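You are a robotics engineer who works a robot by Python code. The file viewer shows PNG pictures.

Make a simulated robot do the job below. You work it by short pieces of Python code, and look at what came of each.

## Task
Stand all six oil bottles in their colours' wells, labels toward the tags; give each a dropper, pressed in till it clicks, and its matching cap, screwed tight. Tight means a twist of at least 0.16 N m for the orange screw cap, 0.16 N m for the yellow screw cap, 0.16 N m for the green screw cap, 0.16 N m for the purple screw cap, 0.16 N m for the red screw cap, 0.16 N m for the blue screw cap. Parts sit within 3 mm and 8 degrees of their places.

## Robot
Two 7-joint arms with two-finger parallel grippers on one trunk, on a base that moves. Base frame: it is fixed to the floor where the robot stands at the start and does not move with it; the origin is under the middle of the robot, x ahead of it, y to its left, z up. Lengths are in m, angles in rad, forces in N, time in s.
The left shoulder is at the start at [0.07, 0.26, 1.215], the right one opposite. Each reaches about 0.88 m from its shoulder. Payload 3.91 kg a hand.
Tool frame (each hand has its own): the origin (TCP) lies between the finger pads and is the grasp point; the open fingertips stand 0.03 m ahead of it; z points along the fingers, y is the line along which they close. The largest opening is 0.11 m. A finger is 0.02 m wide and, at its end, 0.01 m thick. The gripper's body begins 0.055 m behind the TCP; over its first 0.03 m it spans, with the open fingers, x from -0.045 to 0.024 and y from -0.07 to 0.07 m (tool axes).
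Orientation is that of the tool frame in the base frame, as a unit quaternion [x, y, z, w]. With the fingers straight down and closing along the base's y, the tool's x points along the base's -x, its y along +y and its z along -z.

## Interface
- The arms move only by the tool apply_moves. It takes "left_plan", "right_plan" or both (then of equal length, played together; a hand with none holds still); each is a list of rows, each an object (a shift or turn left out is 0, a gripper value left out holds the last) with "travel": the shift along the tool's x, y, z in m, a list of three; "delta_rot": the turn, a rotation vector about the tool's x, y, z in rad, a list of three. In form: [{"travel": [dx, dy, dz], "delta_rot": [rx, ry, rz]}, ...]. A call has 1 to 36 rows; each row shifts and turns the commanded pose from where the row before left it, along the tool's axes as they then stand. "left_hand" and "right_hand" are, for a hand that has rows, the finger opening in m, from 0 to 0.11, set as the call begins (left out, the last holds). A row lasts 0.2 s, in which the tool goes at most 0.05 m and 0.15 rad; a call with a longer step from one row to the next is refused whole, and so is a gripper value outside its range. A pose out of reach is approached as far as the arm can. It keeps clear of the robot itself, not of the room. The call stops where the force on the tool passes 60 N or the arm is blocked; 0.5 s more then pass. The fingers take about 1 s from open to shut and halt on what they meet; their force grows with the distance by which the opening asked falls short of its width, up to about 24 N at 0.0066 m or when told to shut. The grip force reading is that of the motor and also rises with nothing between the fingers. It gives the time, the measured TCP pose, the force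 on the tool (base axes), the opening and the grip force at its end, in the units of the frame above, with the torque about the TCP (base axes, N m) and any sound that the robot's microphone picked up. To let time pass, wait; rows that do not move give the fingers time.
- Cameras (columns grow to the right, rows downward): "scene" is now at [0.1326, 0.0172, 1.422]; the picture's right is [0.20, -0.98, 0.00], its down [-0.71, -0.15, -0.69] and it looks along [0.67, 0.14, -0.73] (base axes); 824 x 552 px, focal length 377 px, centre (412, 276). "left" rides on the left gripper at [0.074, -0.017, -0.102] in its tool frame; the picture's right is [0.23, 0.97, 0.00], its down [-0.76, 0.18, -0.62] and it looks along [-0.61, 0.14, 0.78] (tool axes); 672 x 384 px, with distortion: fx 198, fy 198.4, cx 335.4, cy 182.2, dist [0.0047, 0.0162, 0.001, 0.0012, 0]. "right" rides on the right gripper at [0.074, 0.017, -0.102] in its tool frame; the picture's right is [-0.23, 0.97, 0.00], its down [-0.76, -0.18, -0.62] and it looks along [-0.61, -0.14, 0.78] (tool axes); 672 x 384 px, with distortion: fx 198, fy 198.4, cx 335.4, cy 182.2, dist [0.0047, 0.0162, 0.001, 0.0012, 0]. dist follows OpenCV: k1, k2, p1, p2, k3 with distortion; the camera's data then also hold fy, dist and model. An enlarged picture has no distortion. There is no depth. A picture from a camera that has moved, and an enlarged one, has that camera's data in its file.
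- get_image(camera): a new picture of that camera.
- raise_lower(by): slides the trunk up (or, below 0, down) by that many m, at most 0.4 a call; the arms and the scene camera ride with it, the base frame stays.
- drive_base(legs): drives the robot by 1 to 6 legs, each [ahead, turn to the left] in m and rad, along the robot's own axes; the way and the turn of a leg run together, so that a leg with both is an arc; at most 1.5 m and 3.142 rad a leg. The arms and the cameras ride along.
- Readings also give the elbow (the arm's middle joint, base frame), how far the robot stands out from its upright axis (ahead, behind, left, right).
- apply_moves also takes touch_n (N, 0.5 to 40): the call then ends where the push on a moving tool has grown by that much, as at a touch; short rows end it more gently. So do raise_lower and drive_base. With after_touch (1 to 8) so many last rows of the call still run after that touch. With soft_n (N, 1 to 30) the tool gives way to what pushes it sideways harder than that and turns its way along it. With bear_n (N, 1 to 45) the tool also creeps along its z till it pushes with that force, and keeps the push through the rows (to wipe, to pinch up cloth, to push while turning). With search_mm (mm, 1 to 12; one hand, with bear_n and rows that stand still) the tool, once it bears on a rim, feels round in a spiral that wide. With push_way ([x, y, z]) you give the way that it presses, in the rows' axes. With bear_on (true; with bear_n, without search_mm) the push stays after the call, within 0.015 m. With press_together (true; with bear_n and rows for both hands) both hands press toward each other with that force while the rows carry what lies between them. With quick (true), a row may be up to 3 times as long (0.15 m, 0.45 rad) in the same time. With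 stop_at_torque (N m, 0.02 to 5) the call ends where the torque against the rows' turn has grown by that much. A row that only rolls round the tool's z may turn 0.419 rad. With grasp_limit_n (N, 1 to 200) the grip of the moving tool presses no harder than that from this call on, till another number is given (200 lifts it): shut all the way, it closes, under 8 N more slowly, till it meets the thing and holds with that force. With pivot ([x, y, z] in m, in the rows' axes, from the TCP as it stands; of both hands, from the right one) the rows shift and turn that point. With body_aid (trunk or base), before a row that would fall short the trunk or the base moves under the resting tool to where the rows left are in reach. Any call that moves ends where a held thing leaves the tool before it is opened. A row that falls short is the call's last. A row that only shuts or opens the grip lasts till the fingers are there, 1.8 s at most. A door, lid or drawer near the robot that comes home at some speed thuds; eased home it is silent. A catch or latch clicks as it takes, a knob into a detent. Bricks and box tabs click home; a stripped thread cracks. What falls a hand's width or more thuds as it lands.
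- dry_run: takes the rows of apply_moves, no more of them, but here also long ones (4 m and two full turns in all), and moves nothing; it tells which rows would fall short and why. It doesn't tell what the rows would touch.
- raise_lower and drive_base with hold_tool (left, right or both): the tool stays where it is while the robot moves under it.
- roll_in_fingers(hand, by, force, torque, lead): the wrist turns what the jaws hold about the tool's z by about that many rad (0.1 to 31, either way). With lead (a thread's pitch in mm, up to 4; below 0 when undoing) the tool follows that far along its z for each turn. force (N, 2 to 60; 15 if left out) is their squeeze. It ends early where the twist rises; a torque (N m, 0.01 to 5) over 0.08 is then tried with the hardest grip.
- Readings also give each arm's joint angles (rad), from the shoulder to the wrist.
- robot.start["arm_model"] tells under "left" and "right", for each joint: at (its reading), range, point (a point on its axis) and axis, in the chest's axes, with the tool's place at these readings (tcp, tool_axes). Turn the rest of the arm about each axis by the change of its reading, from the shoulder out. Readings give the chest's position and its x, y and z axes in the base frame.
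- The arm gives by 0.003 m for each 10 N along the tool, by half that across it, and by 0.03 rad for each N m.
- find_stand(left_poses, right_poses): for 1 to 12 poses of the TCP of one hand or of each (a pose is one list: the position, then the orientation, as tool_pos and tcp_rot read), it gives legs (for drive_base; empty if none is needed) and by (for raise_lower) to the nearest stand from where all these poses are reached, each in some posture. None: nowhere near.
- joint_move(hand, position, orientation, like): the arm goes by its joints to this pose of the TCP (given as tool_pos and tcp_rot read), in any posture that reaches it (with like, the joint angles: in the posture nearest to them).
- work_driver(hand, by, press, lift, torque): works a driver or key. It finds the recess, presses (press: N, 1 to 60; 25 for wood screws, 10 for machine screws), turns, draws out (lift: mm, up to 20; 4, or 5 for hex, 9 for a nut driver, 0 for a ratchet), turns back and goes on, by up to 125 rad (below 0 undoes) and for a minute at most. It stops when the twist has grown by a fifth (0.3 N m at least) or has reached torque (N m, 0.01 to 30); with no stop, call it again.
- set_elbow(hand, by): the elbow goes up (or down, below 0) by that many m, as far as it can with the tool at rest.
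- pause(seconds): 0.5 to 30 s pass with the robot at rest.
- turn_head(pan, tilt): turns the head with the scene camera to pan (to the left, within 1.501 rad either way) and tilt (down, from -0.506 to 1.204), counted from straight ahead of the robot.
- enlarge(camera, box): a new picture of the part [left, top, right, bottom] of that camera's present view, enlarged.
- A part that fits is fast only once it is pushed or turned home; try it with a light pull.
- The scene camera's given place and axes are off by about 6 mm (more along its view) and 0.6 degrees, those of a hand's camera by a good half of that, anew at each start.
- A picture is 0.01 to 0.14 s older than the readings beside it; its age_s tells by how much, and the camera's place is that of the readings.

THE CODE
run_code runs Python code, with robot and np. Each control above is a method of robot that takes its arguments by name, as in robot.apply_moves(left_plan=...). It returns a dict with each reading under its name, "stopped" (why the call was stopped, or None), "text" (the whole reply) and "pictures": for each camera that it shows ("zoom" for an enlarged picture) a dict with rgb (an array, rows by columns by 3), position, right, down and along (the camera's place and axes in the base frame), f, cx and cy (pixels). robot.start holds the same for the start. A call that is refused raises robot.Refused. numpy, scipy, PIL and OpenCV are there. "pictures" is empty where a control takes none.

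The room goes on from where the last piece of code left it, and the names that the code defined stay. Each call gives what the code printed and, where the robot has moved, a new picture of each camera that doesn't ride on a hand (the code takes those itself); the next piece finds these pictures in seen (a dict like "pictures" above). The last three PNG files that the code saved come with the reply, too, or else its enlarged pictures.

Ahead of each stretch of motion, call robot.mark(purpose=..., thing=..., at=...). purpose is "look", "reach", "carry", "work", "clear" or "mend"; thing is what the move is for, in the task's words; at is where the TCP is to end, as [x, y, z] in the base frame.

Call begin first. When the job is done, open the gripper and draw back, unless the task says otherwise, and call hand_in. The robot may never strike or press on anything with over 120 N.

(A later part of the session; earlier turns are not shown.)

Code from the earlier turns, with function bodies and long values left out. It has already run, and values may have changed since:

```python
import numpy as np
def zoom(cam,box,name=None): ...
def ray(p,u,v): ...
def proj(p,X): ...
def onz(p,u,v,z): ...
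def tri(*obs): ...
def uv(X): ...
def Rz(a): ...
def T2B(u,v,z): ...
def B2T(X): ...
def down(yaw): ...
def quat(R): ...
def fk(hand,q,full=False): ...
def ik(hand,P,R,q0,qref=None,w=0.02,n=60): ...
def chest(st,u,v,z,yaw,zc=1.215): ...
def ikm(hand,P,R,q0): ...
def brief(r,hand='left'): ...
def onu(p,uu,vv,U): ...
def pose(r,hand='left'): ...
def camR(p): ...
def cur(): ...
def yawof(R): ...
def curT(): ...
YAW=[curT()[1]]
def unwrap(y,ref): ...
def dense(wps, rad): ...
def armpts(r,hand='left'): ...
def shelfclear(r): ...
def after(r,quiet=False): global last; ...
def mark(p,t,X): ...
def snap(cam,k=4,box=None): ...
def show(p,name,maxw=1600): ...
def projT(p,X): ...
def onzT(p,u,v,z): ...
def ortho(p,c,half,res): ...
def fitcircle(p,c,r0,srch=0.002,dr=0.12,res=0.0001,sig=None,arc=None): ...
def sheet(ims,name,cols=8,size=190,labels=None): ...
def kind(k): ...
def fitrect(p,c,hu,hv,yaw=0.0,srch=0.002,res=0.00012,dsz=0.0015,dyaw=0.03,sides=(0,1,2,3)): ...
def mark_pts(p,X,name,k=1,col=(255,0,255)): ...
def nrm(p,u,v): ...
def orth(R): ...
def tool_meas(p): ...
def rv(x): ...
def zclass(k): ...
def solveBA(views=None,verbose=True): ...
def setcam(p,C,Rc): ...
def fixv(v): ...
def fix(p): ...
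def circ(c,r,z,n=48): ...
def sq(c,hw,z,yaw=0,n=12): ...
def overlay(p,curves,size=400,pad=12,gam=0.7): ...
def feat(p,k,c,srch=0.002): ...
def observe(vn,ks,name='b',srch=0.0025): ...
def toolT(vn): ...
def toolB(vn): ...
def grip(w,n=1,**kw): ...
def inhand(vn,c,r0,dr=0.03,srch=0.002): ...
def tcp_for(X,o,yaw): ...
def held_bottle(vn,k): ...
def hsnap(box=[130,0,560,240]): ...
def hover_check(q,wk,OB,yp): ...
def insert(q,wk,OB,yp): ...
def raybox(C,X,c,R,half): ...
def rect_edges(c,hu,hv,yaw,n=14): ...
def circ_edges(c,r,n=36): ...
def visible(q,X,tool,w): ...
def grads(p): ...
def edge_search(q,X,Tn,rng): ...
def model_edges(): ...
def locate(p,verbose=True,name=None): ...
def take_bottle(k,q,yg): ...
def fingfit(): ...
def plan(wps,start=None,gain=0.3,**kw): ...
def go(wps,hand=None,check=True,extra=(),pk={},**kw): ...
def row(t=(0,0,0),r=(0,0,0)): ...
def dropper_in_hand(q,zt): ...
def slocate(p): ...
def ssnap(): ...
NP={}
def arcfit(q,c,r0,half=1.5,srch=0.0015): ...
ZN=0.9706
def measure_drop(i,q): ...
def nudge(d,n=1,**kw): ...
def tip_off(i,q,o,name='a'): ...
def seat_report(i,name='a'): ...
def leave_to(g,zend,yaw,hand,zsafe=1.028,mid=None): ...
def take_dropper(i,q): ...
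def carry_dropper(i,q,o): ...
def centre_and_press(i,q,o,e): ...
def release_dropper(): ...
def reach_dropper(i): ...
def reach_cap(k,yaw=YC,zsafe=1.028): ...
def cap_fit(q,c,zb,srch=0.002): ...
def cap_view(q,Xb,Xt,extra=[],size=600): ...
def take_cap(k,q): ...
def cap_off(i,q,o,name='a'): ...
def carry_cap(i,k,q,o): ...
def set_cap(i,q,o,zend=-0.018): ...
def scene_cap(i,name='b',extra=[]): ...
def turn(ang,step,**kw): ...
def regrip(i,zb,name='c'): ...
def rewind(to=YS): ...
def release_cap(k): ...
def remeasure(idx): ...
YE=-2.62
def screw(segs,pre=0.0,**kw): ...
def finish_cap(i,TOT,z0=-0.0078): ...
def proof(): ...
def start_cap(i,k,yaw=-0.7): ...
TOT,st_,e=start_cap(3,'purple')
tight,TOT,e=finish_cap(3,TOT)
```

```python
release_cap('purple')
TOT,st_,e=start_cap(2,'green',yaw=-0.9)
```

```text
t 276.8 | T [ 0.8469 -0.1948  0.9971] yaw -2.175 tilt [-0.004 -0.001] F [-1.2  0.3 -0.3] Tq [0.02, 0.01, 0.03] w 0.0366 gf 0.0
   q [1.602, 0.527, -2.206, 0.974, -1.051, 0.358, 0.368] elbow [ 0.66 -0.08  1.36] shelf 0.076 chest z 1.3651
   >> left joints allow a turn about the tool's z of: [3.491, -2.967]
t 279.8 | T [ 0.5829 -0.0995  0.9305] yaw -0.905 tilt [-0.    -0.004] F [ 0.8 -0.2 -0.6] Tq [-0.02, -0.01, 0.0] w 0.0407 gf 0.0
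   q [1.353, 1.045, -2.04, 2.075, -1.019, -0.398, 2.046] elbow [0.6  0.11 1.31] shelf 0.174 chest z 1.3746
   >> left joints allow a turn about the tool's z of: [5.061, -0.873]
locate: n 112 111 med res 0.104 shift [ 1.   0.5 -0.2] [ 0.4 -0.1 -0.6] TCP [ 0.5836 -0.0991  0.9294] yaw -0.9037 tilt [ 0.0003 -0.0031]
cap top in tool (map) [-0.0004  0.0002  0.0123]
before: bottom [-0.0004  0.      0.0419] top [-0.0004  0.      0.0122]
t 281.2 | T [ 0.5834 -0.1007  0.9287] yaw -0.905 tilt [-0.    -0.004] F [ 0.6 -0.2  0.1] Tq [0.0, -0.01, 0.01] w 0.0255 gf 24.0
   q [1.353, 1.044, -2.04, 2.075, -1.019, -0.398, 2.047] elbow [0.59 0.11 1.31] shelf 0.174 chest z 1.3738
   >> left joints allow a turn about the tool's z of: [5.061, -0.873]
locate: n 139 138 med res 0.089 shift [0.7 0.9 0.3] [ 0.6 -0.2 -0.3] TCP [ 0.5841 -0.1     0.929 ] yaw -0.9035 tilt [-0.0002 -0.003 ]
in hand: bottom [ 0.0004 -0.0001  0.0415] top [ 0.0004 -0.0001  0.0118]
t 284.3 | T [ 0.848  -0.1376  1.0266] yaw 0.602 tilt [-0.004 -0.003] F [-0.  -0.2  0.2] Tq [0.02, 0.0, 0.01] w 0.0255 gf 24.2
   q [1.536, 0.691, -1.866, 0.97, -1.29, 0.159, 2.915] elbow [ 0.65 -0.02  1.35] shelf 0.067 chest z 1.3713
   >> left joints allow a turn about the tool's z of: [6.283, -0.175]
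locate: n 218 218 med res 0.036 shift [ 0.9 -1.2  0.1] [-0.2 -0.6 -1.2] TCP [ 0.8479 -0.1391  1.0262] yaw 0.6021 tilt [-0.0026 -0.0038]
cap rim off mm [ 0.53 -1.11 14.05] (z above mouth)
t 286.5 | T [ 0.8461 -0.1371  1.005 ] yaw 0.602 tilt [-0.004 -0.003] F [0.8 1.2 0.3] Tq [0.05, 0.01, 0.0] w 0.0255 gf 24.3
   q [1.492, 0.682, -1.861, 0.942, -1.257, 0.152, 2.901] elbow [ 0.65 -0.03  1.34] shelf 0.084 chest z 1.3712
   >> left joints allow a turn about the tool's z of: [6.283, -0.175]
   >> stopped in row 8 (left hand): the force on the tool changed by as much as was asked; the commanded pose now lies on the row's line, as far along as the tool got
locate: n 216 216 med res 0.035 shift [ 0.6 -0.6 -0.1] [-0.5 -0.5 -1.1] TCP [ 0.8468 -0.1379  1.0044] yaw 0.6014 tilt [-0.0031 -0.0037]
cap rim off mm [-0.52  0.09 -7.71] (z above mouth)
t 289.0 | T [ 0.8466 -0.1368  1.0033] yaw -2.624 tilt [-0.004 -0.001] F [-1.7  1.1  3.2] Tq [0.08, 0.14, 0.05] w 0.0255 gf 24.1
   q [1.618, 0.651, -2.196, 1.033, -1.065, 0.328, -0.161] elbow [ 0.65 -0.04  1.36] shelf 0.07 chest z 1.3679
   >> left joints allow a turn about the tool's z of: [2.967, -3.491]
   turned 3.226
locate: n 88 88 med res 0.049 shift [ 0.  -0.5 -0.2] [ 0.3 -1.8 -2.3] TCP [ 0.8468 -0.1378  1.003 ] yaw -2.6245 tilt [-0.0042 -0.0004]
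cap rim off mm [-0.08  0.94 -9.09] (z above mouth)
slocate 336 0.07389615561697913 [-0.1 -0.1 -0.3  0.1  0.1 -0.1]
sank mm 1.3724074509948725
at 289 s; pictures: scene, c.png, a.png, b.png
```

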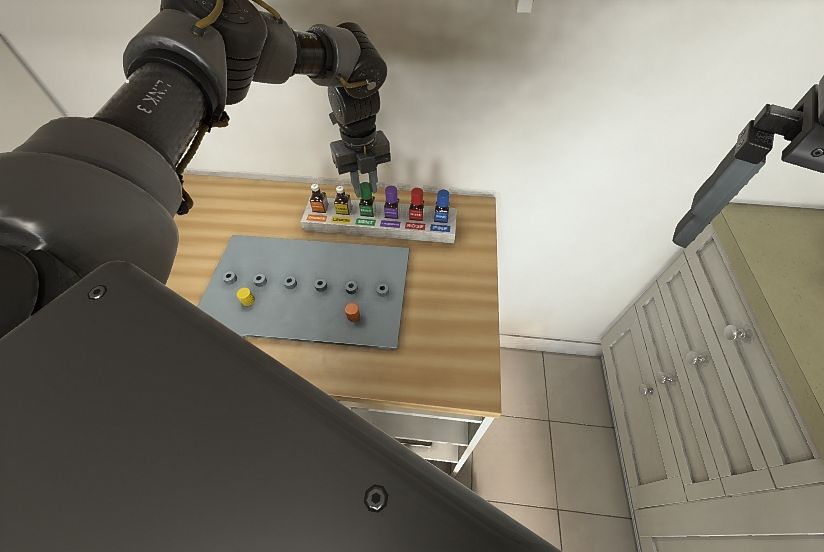

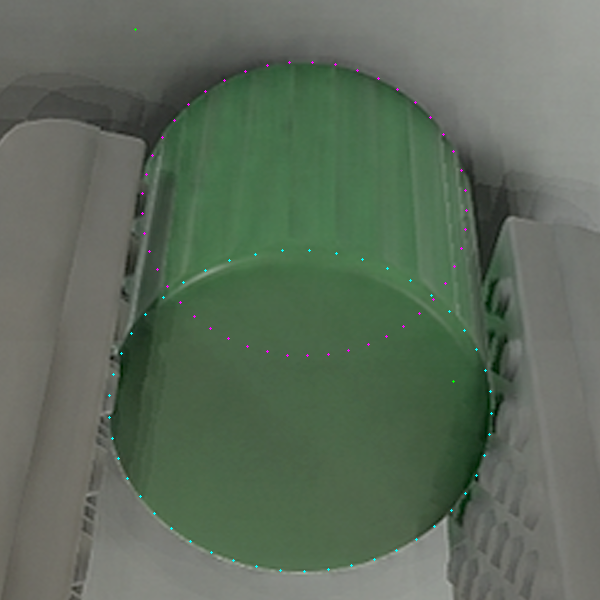

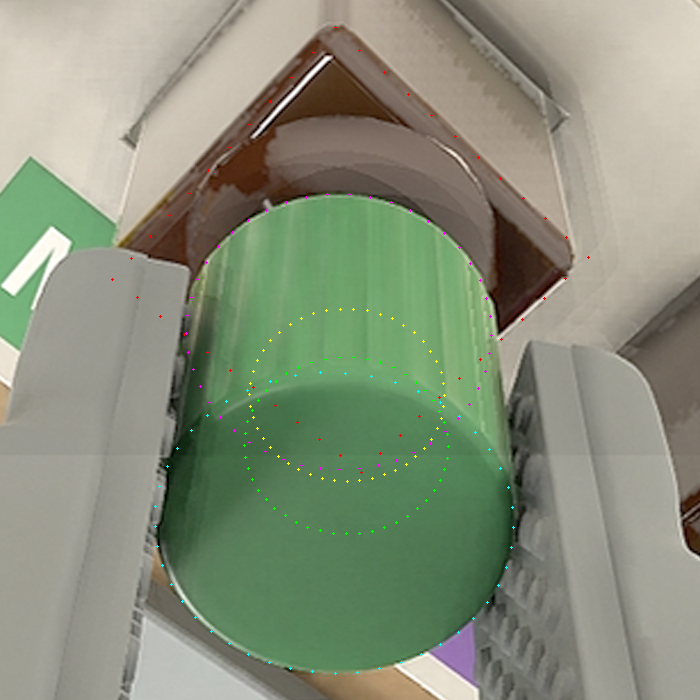

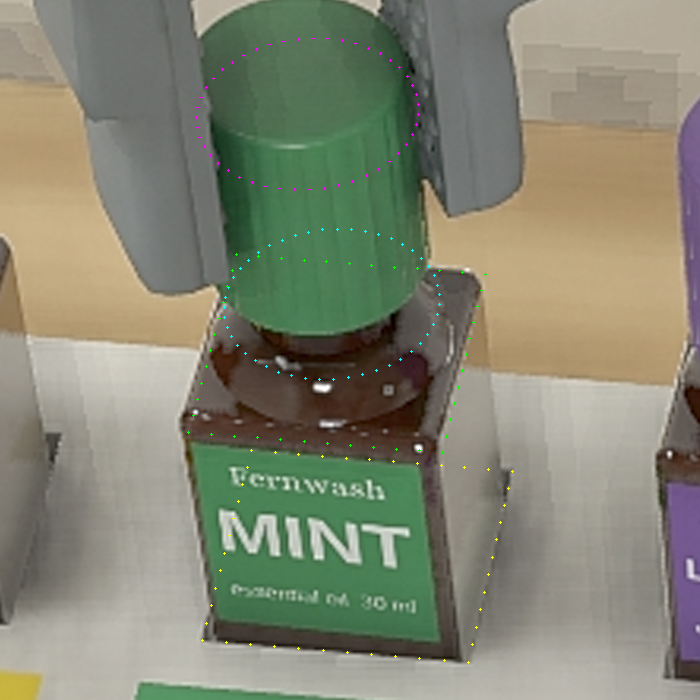

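```python
assert not st_
tight,TOT,e=finish_cap(2,TOT);print(tight,TOT)
if tight and e[2]<-0.0125: print(proof())
```

```text
t 291.7 | T [ 0.8474 -0.1368  1.0009] yaw 0.606 tilt [-0.003 -0.005] F [-0.1 -0.5 -0.3] Tq [0.01, -0.04, -0.02] w 0.0353 gf 0.1
   q [1.438, 0.688, -1.719, 0.909, -1.323, 0.065, 2.848] elbow [ 0.64 -0.02  1.32] shelf 0.092 chest z 1.3701
   >> left joints allow a turn about the tool's z of: [6.283, -0.175]
locate: n 214 214 med res 0.034 shift [ 0.  -0.4  0.4] [ 0.2  0.2 -0.7] TCP [ 0.8465 -0.1371  1.0022] yaw 0.6051 tilt [-0.0014 -0.0028]
cap [ 0.8468 -0.1376  0.9613] [ 0.8468 -0.1377  0.991 ] in tool [-0.     -0.0006  0.0409] [ 0.0001 -0.0007  0.0112]
t 292.9 | T [ 0.8457 -0.1381  1.0029] yaw 0.606 tilt [-0.005 -0.003] F [-0.7  0.6  0.3] Tq [0.0, 0.08, 0.04] w 0.0256 gf 24.0
   q [1.438, 0.681, -1.723, 0.895, -1.325, 0.07, 2.843] elbow [ 0.65 -0.03  1.33] shelf 0.092 chest z 1.3701
   >> left joints allow a turn about the tool's z of: [6.283, -0.175]
t 295.4 | T [ 0.8468 -0.1363  1.0018] yaw -2.622 tilt [-0.008 -0.003] F [-0.7  0.7 -0.4] Tq [0.11, 0.04, 0.02] w 0.0256 gf 23.8
   q [1.607, 0.651, -2.175, 1.019, -1.075, 0.326, -0.175] elbow [ 0.65 -0.04  1.36] shelf 0.074 chest z 1.3657
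   >> left joints allow a turn about the tool's z of: [2.967, -3.491]
   turned 3.228
total 6.45
t 298.1 | T [ 0.8485 -0.1373  1.0018] yaw 0.599 tilt [-0.006 -0.003] F [-0.5 -0.2  0.5] Tq [0.0, -0.01, -0.02] w 0.0366 gf 0.1
   q [1.422, 0.675, -1.677, 0.873, -1.344, 0.044, 2.815] elbow [ 0.64 -0.03  1.32] shelf 0.093 chest z 1.3704
   >> left joints allow a turn about the tool's z of: [6.283, -0.175]
locate: n 214 214 med res 0.037 shift [ 0.1 -1.2 -0.2] [-0.1 -0.1 -0.8] TCP [ 0.848  -0.1389  1.001 ] yaw 0.6 tilt [-0.0045 -0.0031]
cap [ 0.8471 -0.1383  0.9597] [ 0.8471 -0.1384  0.9894] in tool [0.0002 0.001  0.0413] [0.0003 0.001  0.0116]
t 298.8 | T [ 0.8458 -0.1371  1.0012] yaw 0.599 tilt [-0.006 -0.003] F [0.3 0.2 0.7] Tq [-0.01, -0.02, -0.01] w 0.0254 gf 24.0
   q [1.421, 0.677, -1.677, 0.878, -1.344, 0.042, 2.819] elbow [ 0.65 -0.03  1.32] shelf 0.094 chest z 1.3704
   >> left joints allow a turn about the tool's z of: [6.283, -0.175]
t 301.2 | T [ 0.8466 -0.1373  0.9993] yaw -2.627 tilt [-0.003  0.004] F [0.5 1.8 2.5] Tq [0.22, 0.08, 0.02] w 0.0254 gf 23.6
   q [1.616, 0.644, -2.217, 1.033, -1.045, 0.335, -0.15] elbow [ 0.65 -0.04  1.36] shelf 0.072 chest z 1.3678
   >> left joints allow a turn about the tool's z of: [2.967, -3.491]
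   turned 3.226
total 9.68
t 303.9 | T [ 0.8457 -0.1386  1.0001] yaw 0.61 tilt [-0.     0.002] F [-0.  -0.6 -0.2] Tq [-0.02, 0.01, 0.0] w 0.0359 gf 0.1
   q [1.431, 0.682, -1.696, 0.894, -1.337, 0.049, 2.841] elbow [ 0.65 -0.03  1.32] shelf 0.094 chest z 1.3681
   >> left joints allow a turn about the tool's z of: [6.283, -0.175]
locate: n 216 216 med res 0.038 shift [ 0.9 -0.4 -0.7] [-0.6 -0.7 -0.8] TCP [ 0.8467 -0.1385  0.9997] yaw 0.6096 tilt [-0.0012  0.001 ]
cap [ 0.8464 -0.1381  0.9582] [ 0.8464 -0.1381  0.9879] in tool [0.     0.0004 0.0415] [0.     0.0005 0.0118]
t 304.7 | T [ 0.8457 -0.1384  0.9999] yaw 0.61 tilt [-0.     0.002] F [-0.4  0.4 -0.5] Tq [0.03, -0.02, -0.02] w 0.0254 gf 23.9
   q [1.431, 0.681, -1.698, 0.892, -1.337, 0.049, 2.84] elbow [ 0.65 -0.03  1.32] shelf 0.094 chest z 1.3681
   >> left joints allow a turn about the tool's z of: [6.283, -0.175]
t 309.9 | T [ 0.8471 -0.1374  0.998 ] yaw -2.168 tilt [-0.009 -0.004] F [-0.3  0.3  0. ] Tq [0.04, 0.06, 0.0] w 0.0254 gf 24.2
   q [1.611, 0.642, -2.211, 1.021, -1.047, 0.344, 0.298] elbow [ 0.65 -0.04  1.36] shelf 0.072 chest z 1.3686
   >> left joints allow a turn about the tool's z of: [3.491, -2.967]
   >> stopped in row 20 (left hand): the torque grew by the amount asked; the commanded pose is now the measured one
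   turned 2.778
total 12.46
locate: n 149 149 med res 0.081 shift [ 0.5 -0.4  0.4] [ 1.1 -3.  -1.2] TCP [ 0.8475 -0.1377  0.9986] yaw -2.167 tilt [-0.0077 -0.0021]
cap rim off mm [  0.24   0.67 -13.48] (z above mouth)
slocate 336 0.0733852597714634 [-0.2 -0.1 -0.2  0.  -0.  -0.1]
True 12.457257286462609
t 311.0 | T [ 0.8477 -0.1368  0.9988] yaw -2.196 tilt [-0.007  0.002] F [-1.5 -0.1  0. ] Tq [-0.02, 0.03, 0.24] w 0.0254 gf 24.1
   q [1.6, 0.651, -2.175, 1.019, -1.072, 0.319, 0.253] elbow [ 0.65 -0.04  1.36] shelf 0.074 chest z 1.3683
   >> left joints allow a turn about the tool's z of: [3.491, -2.967]
   turned 0.029
(0.24, None)
at 311 s; pictures: scene, c.png, a.png, b.png
```

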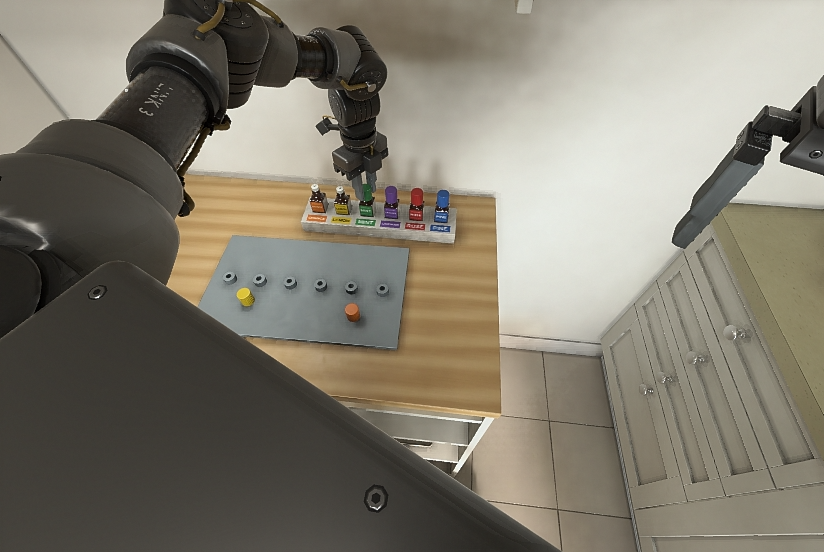

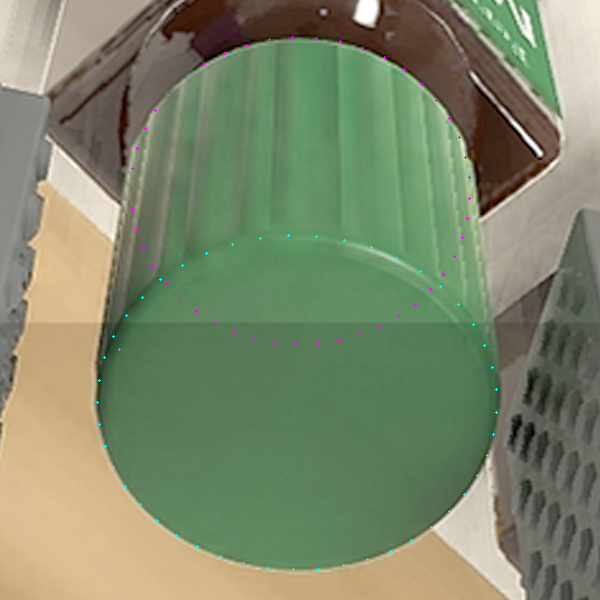

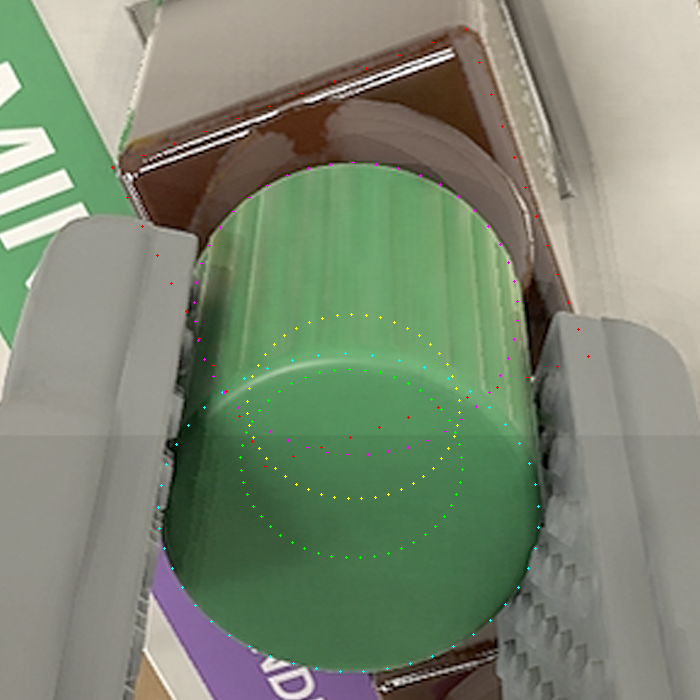

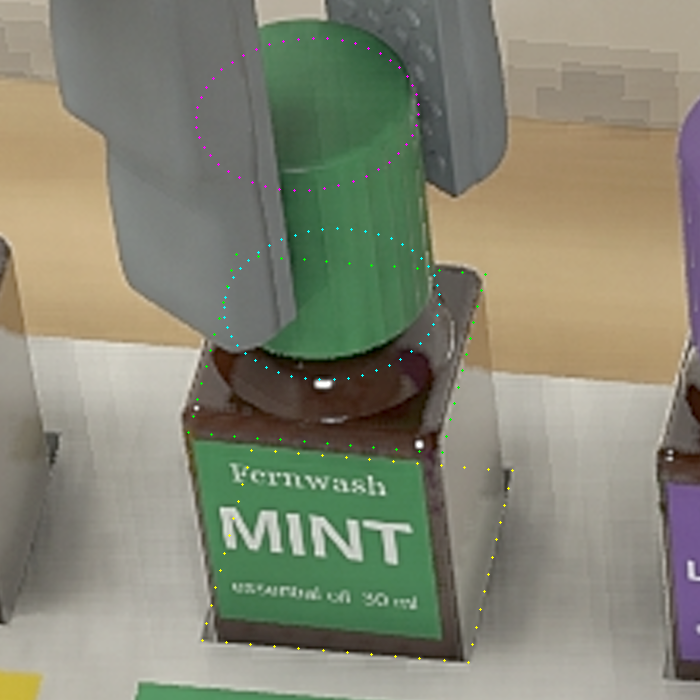

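```python
release_cap('green')
TOT,st_,e=start_cap(1,'yellow',yaw=-0.6)
```

```text
t 311.7 | T [ 0.8479 -0.1368  0.9985] yaw -2.205 tilt [-0.004  0.   ] F [-0.2  0.6 -0.2] Tq [0.01, 0.02, -0.02] w 0.0372 gf 0.1
   q [1.6, 0.651, -2.176, 1.021, -1.07, 0.319, 0.248] elbow [ 0.65 -0.04  1.36] shelf 0.074 chest z 1.3683
   >> left joints allow a turn about the tool's z of: [3.491, -2.967]
t 315.2 | T [0.5872 0.0688 0.9289] yaw -0.607 tilt [-0.005 -0.007] F [-0.9  0.3  0.6] Tq [0.02, -0.01, -0.01] w 0.0405 gf 0.0
   q [1.312, 1.471, -2.044, 1.943, -0.883, -0.264, 1.784] elbow [0.49 0.22 1.34] shelf 0.236 chest z 1.3749
   >> left joints allow a turn about the tool's z of: [4.712, -1.222]
locate: n 116 116 med res 0.074 shift [0.6 0.7 0.5] [ 0.1 -0.1  0.6] TCP [0.587  0.0701 0.9293] yaw -0.605 tilt [-0.004  -0.0054]
cap top in tool (map) [-0.0012  0.0011  0.0122]
before: bottom [-0.0013  0.0012  0.0417] top [-0.0013  0.0012  0.012 ]
t 315.8 | T [0.5876 0.0707 0.9296] yaw -0.607 tilt [-0.005 -0.007] F [-0.2  0.3  0. ] Tq [0.02, 0.02, 0.0] w 0.0253 gf 23.8
   q [1.312, 1.47, -2.042, 1.939, -0.881, -0.26, 1.782] elbow [0.49 0.22 1.34] shelf 0.235 chest z 1.3749
   >> left joints allow a turn about the tool's z of: [4.712, -1.222]
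locate: n 103 103 med res 0.076 shift [ 1.  -0.4 -0.3] [-0.4 -0.1  0.2] TCP [0.5886 0.0703 0.929 ] yaw -0.6059 tilt [-0.004  -0.0055]
in hand: bottom [ 0.     -0.0001  0.0415] top [ 0.     -0.0001  0.0118]
t 318.7 | T [ 0.8453 -0.0804  1.0276] yaw 0.595 tilt [-0.008  0.   ] F [-0.9 -0.2  0.6] Tq [0.02, 0.0, 0.0] w 0.0253 gf 23.7
   q [1.532, 0.796, -1.88, 0.99, -1.279, 0.164, 2.826] elbow [0.64 0.02 1.36] shelf 0.067 chest z 1.3754
   >> left joints allow a turn about the tool's z of: [6.109, -0.175]
locate: n 170 170 med res 0.042 shift [ 0.9 -0.3 -0.4] [-0.1  0.7  0.3] TCP [ 0.8455 -0.0806  1.0274] yaw 0.5968 tilt [-0.0092  0.001 ]
cap rim off mm [-1.08 -1.32 15.36] (z above mouth)
t 320.8 | T [ 0.848  -0.0778  1.0049] yaw 0.598 tilt [ 0.    -0.002] F [-1.2 -0.7  0.5] Tq [-0.04, -0.02, 0.03] w 0.0253 gf 23.6
   q [1.484, 0.782, -1.876, 0.949, -1.234, 0.159, 2.808] elbow [0.64 0.01 1.34] shelf 0.084 chest z 1.3754
   >> left joints allow a turn about the tool's z of: [6.109, -0.349]
   >> stopped in row 8 (left hand): the force on the tool changed by as much as was asked; the commanded pose now lies on the row's line, as far along as the tool got
locate: n 156 156 med res 0.032 shift [-0.2 -0.9 -0.4] [-0.3  0.1 -0.7] TCP [ 0.8473 -0.0791  1.0043] yaw 0.5962 tilt [-0.0018 -0.0006]
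cap rim off mm [ 1.03  0.12 -7.8 ] (z above mouth)
t 323.5 | T [ 0.8463 -0.0773  1.0031] yaw -2.622 tilt [-0.003 -0.005] F [-2.1 -2.2  1.9] Tq [-0.16, 0.06, 0.04] w 0.0253 gf 24.1
   q [1.611, 0.757, -2.197, 1.035, -1.056, 0.326, -0.26] elbow [0.64 0.   1.37] shelf 0.072 chest z 1.3723
   >> left joints allow a turn about the tool's z of: [2.967, -3.491]
   turned 3.22
locate: n 37 37 med res 0.05 shift [ 0.6 -0.7  0.1] [ 0.3  0.3 -1.3] TCP [ 0.8473 -0.0784  1.0031] yaw -2.6223 tilt [-0.0056 -0.0051]
cap rim off mm [ 0.82  0.79 -8.96] (z above mouth)
slocate 336 0.0730395134148295 [-0.2 -0.  -0.2  0.1  0.  -0.2]
sank mm 1.1606655046844105
at 323 s; pictures: scene, c.png, a.png, b.png
```

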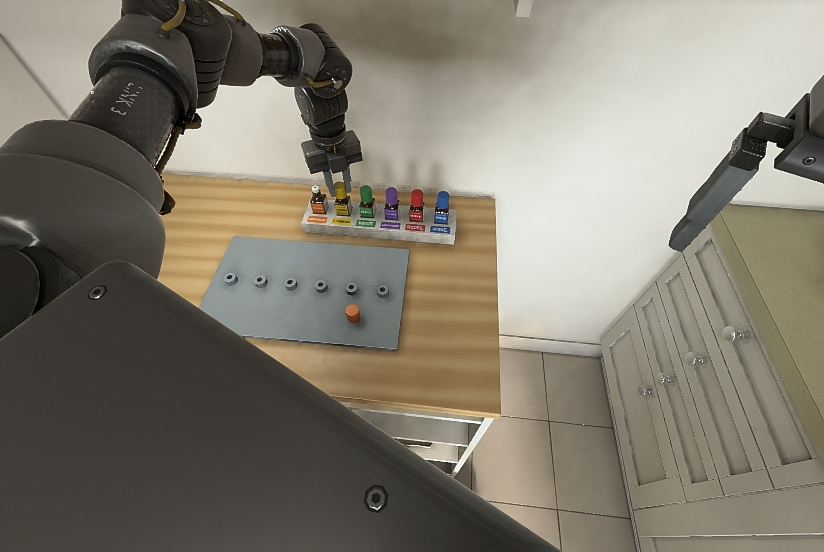

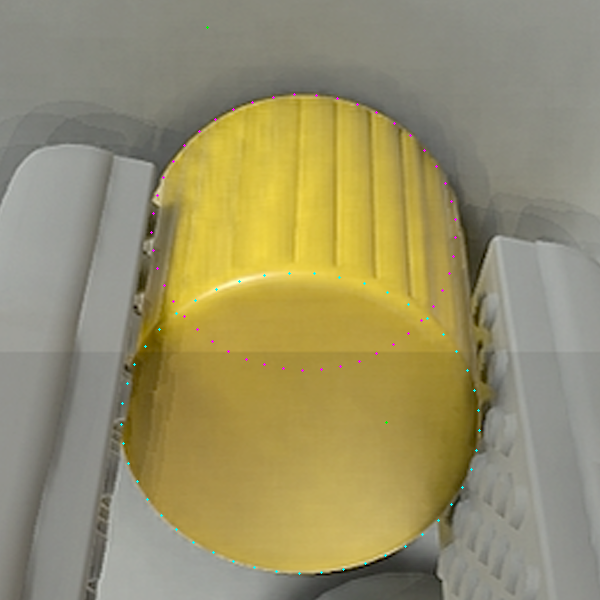

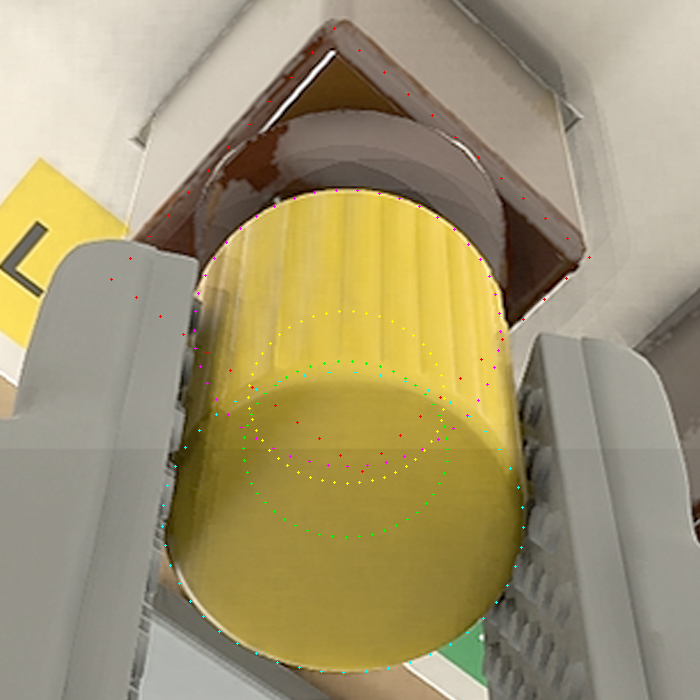

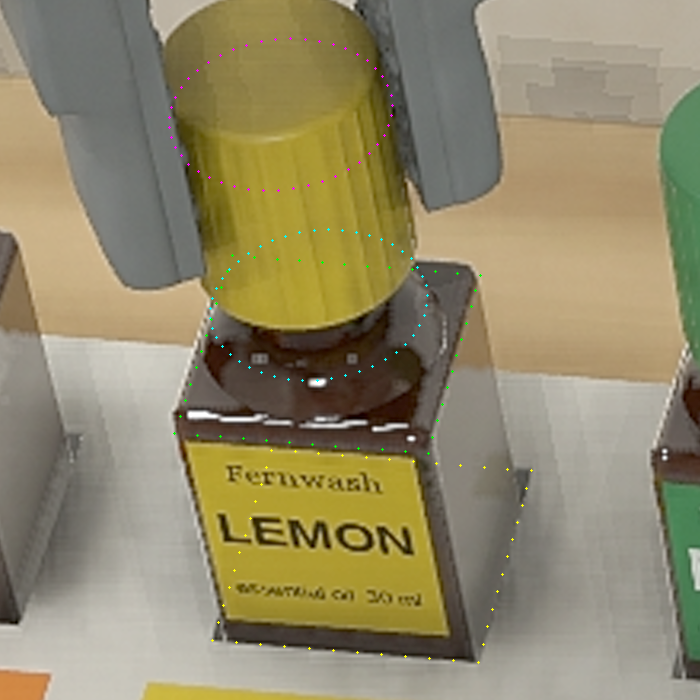

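```python
assert not st_
tight,TOT,e=finish_cap(1,TOT);print(tight,TOT)
if tight and e[2]<-0.0125: print(proof())
```

```text
t 326.0 | T [ 0.8474 -0.0776  1.0029] yaw 0.61 tilt [-0.004 -0.001] F [-0.9 -0.4 -0.9] Tq [0.05, -0.02, 0.0] w 0.0365 gf 0.1
   q [1.405, 0.787, -1.651, 0.895, -1.344, 0.031, 2.735] elbow [0.64 0.01 1.32] shelf 0.093 chest z 1.3721
   >> left joints allow a turn about the tool's z of: [6.109, -0.349]
locate: n 155 155 med res 0.037 shift [ 0.1 -0.9 -0.8] [-0.3 -0.3 -1.9] TCP [ 0.8474 -0.0788  1.0017] yaw 0.6094 tilt [-0.0029  0.0008]
cap [ 0.8468 -0.0793  0.9613] [ 0.8468 -0.0794  0.991 ] in tool [ 0.0006 -0.0002  0.0404] [ 0.0008 -0.0002  0.0107]
t 326.7 | T [ 0.8465 -0.0791  1.0027] yaw 0.602 tilt [-0.004  0.001] F [-1.1  0.2  0.5] Tq [0.04, 0.08, 0.0] w 0.0253 gf 24.1
   q [1.405, 0.785, -1.653, 0.895, -1.347, 0.033, 2.728] elbow [0.64 0.01 1.32] shelf 0.093 chest z 1.3721
   >> left joints allow a turn about the tool's z of: [6.109, -0.349]
t 329.1 | T [ 0.8454 -0.0775  1.0014] yaw -2.618 tilt [ 0.001 -0.004] F [-0.8 -0.1  4.6] Tq [0.02, -0.06, 0.02] w 0.0253 gf 24.2
   q [1.607, 0.764, -2.178, 1.044, -1.063, 0.307, -0.258] elbow [0.64 0.   1.36] shelf 0.075 chest z 1.3693
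   >> left joints allow a turn about the tool's z of: [2.967, -3.491]
   turned 3.22
total 6.44
t 332.2 | T [ 0.8472 -0.0789  0.9994] yaw 0.599 tilt [-0.002  0.002] F [-0.2  0.2  0.8] Tq [0.01, -0.02, -0.01] w 0.0363 gf 0.1
   q [1.403, 0.787, -1.642, 0.897, -1.351, 0.023, 2.724] elbow [0.64 0.01 1.32] shelf 0.097 chest z 1.368
   >> left joints allow a turn about the tool's z of: [6.109, -0.349]
locate: n 157 157 med res 0.033 shift [ 0.3 -0.1  0.3] [ 0.5  0.1 -2. ] TCP [ 0.8469 -0.0794  0.9999] yaw 0.5983 tilt [-0.0012  0.0038]
cap [ 0.8462 -0.0798  0.9597] [ 0.8461 -0.0798  0.9894] in tool [ 0.0009 -0.      0.0402] [0.0009 0.0001 0.0105]
t 332.9 | T [ 0.8467 -0.0776  1.0004] yaw 0.602 tilt [-0.001  0.006] F [1.7 1.3 2.4] Tq [0.13, -0.03, 0.03] w 0.0251 gf 24.3
   q [1.403, 0.787, -1.641, 0.904, -1.353, 0.017, 2.731] elbow [0.64 0.01 1.32] shelf 0.097 chest z 1.368
   >> left joints allow a turn about the tool's z of: [6.109, -0.349]
t 335.4 | T [ 0.8458 -0.0791  0.9998] yaw -2.627 tilt [-0.006 -0.003] F [-1.2 -1.7  1.4] Tq [-0.11, 0.0, 0.04] w 0.0251 gf 24.4
   q [1.581, 0.764, -2.119, 1.018, -1.103, 0.288, -0.3] elbow [0.64 0.   1.36] shelf 0.078 chest z 1.3696
   >> left joints allow a turn about the tool's z of: [2.967, -3.491]
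   turned 3.229
total 9.67
t 338.1 | T [ 0.8463 -0.079   0.9999] yaw 0.61 tilt [-0.004 -0.001] F [ 0.6 -0.7  0.6] Tq [-0.03, 0.03, -0.01] w 0.0362 gf 0.0
   q [1.415, 0.787, -1.688, 0.909, -1.325, 0.052, 2.751] elbow [0.64 0.01 1.32] shelf 0.096 chest z 1.3698
   >> left joints allow a turn about the tool's z of: [6.109, -0.349]
locate: n 158 158 med res 0.027 shift [ 1.  -0.8  0.2] [ 0.  -0.5 -0.3] TCP [ 0.8464 -0.0797  0.9995] yaw 0.6092 tilt [-0.0013 -0.0005]
cap [ 0.8467 -0.0791  0.9582] [ 0.8466 -0.0791  0.9879] in tool [-0.0006  0.0003  0.0413] [-0.0005  0.0004  0.0116]
t 338.8 | T [ 0.8485 -0.077   0.9995] yaw 0.604 tilt [-0.002  0.002] F [-0.5  0.4 -0.2] Tq [0.01, -0.01, 0.0] w 0.0257 gf 24.6
   q [1.415, 0.785, -1.689, 0.902, -1.325, 0.056, 2.742] elbow [0.64 0.01 1.32] shelf 0.096 chest z 1.3698
   >> left joints allow a turn about the tool's z of: [6.109, -0.349]
t 344.0 | T [ 0.8473 -0.0789  0.9976] yaw -2.168 tilt [-0.008 -0.001] F [-0.6 -0.3  0.1] Tq [-0.05, 0.05, 0.01] w 0.0257 gf 23.8
   q [1.59, 0.754, -2.168, 1.019, -1.072, 0.312, 0.178] elbow [0.64 0.   1.36] shelf 0.075 chest z 1.3724
   >> left joints allow a turn about the tool's z of: [3.316, -3.142]
   >> stopped in row 20 (left hand): the torque grew by the amount asked; the commanded pose is now the measured one
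   turned 2.771
total 12.44
locate: n 127 127 med res 0.065 shift [-0.2 -0.1  0. ] [ 0.5 -1.2 -2.7] TCP [ 0.8472 -0.0793  0.9977] yaw -2.1697 tilt [-0.0068 -0.0025]
cap rim off mm [  0.6   -0.09 -14.15] (z above mouth)
slocate 336 0.051673419778875296 [-0.2 -0.  -0.2  0.   0.  -0.1]
True 12.439155424941536
t 344.8 | T [ 0.8472 -0.0789  0.9977] yaw -2.196 tilt [-0.008 -0.001] F [-1.  -0.9  0. ] Tq [0.03, -0.04, 0.29] w 0.0257 gf 23.6
   q [1.592, 0.754, -2.173, 1.021, -1.068, 0.314, 0.15] elbow [0.64 0.   1.36] shelf 0.075 chest z 1.3724
   >> left joints allow a turn about the tool's z of: [3.316, -3.142]
   turned 0.029
(0.29, None)
at 345 s; pictures: scene, c.png, a.png, b.png
```

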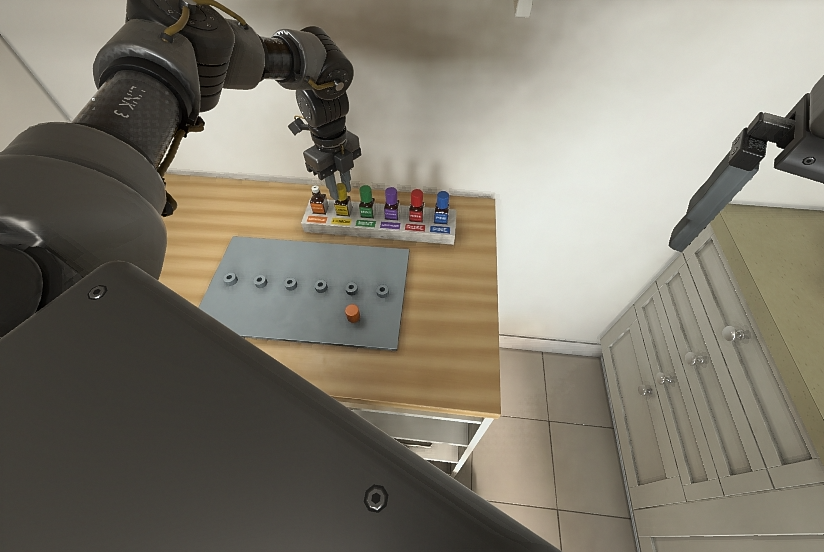

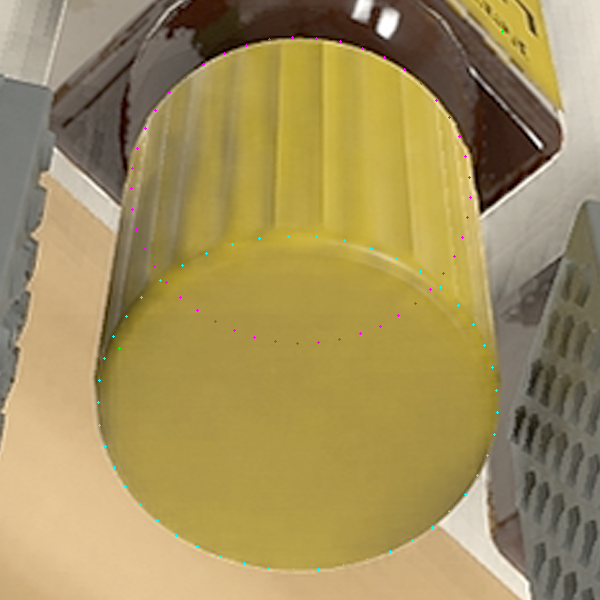

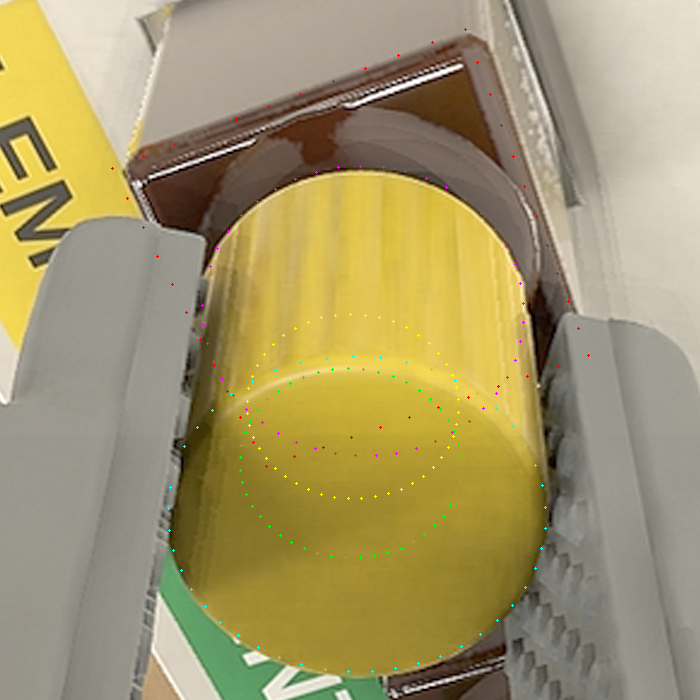

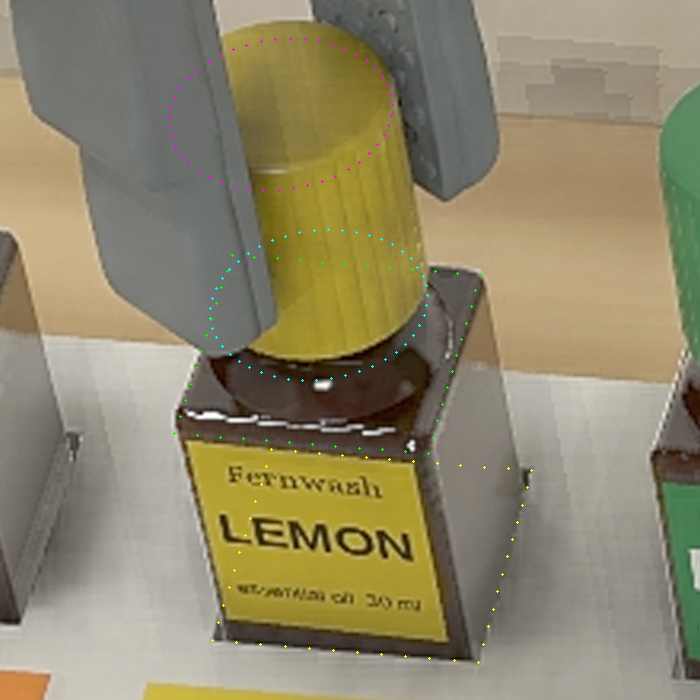

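```python
release_cap('yellow')
TOT,st_,e=start_cap(0,'orange',yaw=-0.9)
```

```text
t 345.5 | T [ 0.8474 -0.0788  0.9974] yaw -2.204 tilt [-0.01  -0.002] F [-0.1 -0.2  0.1] Tq [0.0, 0.03, 0.04] w 0.0366 gf 0.0
   q [1.593, 0.752, -2.175, 1.021, -1.066, 0.316, 0.143] elbow [0.64 0.   1.36] shelf 0.075 chest z 1.3724
   >> left joints allow a turn about the tool's z of: [3.316, -3.142]
t 348.5 | T [ 0.576  -0.1529  0.9306] yaw -0.905 tilt [-0.008  0.003] F [-0.9  0.2 -0.1] Tq [-0.01, -0.02, 0.01] w 0.0401 gf 0.1
   q [1.319, 0.897, -1.962, 2.077, -1.115, -0.407, 2.218] elbow [0.62 0.06 1.3 ] shelf 0.162 chest z 1.3743
   >> left joints allow a turn about the tool's z of: [5.236, -0.698]
locate: n 81 81 med res 0.097 shift [0.  0.6 0.3] [ 0.  -0.3  0.8] TCP [ 0.5759 -0.1528  0.9306] yaw -0.9039 tilt [-0.0074  0.0027]
cap top in tool (map) [-0.0021  0.0007  0.0135]
before: bottom [-0.0025  0.0012  0.0431] top [-0.002   0.0011  0.0134]
t 349.2 | T [ 0.5773 -0.1538  0.931 ] yaw -0.905 tilt [-0.008  0.003] F [-0.7  0.1 -0.4] Tq [0.0, 0.05, -0.01] w 0.0255 gf 24.1
   q [1.319, 0.895, -1.96, 2.068, -1.115, -0.401, 2.213] elbow [0.62 0.06 1.3 ] shelf 0.162 chest z 1.3743
   >> left joints allow a turn about the tool's z of: [5.236, -0.698]
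locate: n 108 108 med res 0.096 shift [ 0.4 -0.1  0.4] [ 0.5 -0.3 -0.4] TCP [ 0.5781 -0.1538  0.9307] yaw -0.9046 tilt [-0.007   0.0021]
in hand: bottom [-0.0009 -0.0001  0.0432] top [-0.0006 -0.0002  0.0135]
t 352.5 | T [ 0.8428 -0.0218  1.028 ] yaw 0.598 tilt [ 0.003 -0.004] F [ 0.4 -0.6 -0.6] Tq [-0.06, -0.04, -0.03] w 0.0255 gf 23.4
   q [1.527, 0.901, -1.848, 0.988, -1.288, 0.148, 2.719] elbow [0.62 0.05 1.35] shelf 0.069 chest z 1.3731
   >> left joints allow a turn about the tool's z of: [5.934, -0.349]
locate: n 109 109 med res 0.024 shift [ 0.9 -1.3 -0.2] [-0.9 -0.9  0. ] TCP [ 0.844  -0.0236  1.0273] yaw 0.5982 tilt [ 0.0038 -0.004 ]
cap rim off mm [-1.63 -1.88 13.53] (z above mouth)
t 354.5 | T [ 0.8468 -0.0207  1.0063] yaw 0.598 tilt [-0.004 -0.001] F [-1.1 -0.1  2. ] Tq [-0.04, 0.0, -0.01] w 0.0255 gf 24.3
   q [1.478, 0.871, -1.852, 0.916, -1.255, 0.168, 2.686] elbow [0.63 0.04 1.34] shelf 0.084 chest z 1.3731
   >> left joints allow a turn about the tool's z of: [5.934, -0.349]
   >> stopped in row 8 (left hand): the force on the tool changed by as much as was asked; the commanded pose now lies on the row's line, as far along as the tool got
locate: n 103 103 med res 0.025 shift [ 0.6 -0.4 -0.6] [-0.2 -0.5 -0.4] TCP [ 0.8466 -0.0216  1.0061] yaw 0.598 tilt [-0.003  -0.0027]
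cap rim off mm [ 0.7   0.24 -7.7 ] (z above mouth)
t 357.3 | T [ 0.846  -0.0203  1.004 ] yaw -2.618 tilt [-0.004  0.001] F [-1.9  0.1  3.3] Tq [0.0, 0.15, 0.05] w 0.0255 gf 23.8
   q [1.607, 0.843, -2.199, 1.004, -1.065, 0.332, -0.372] elbow [0.63 0.03 1.37] shelf 0.075 chest z 1.3733
   >> left joints allow a turn about the tool's z of: [2.793, -3.665]
   turned 3.215
few edges
cap rim off mm [-0.97  0.67 -9.92] (z above mouth)
slocate 336 0.07356132423765678 [-0.2 -0.1 -0.2  0.1 -0.  -0.1]
sank mm 2.2242301961999944
at 357 s; pictures: scene, c.png, a.png, b.png
```

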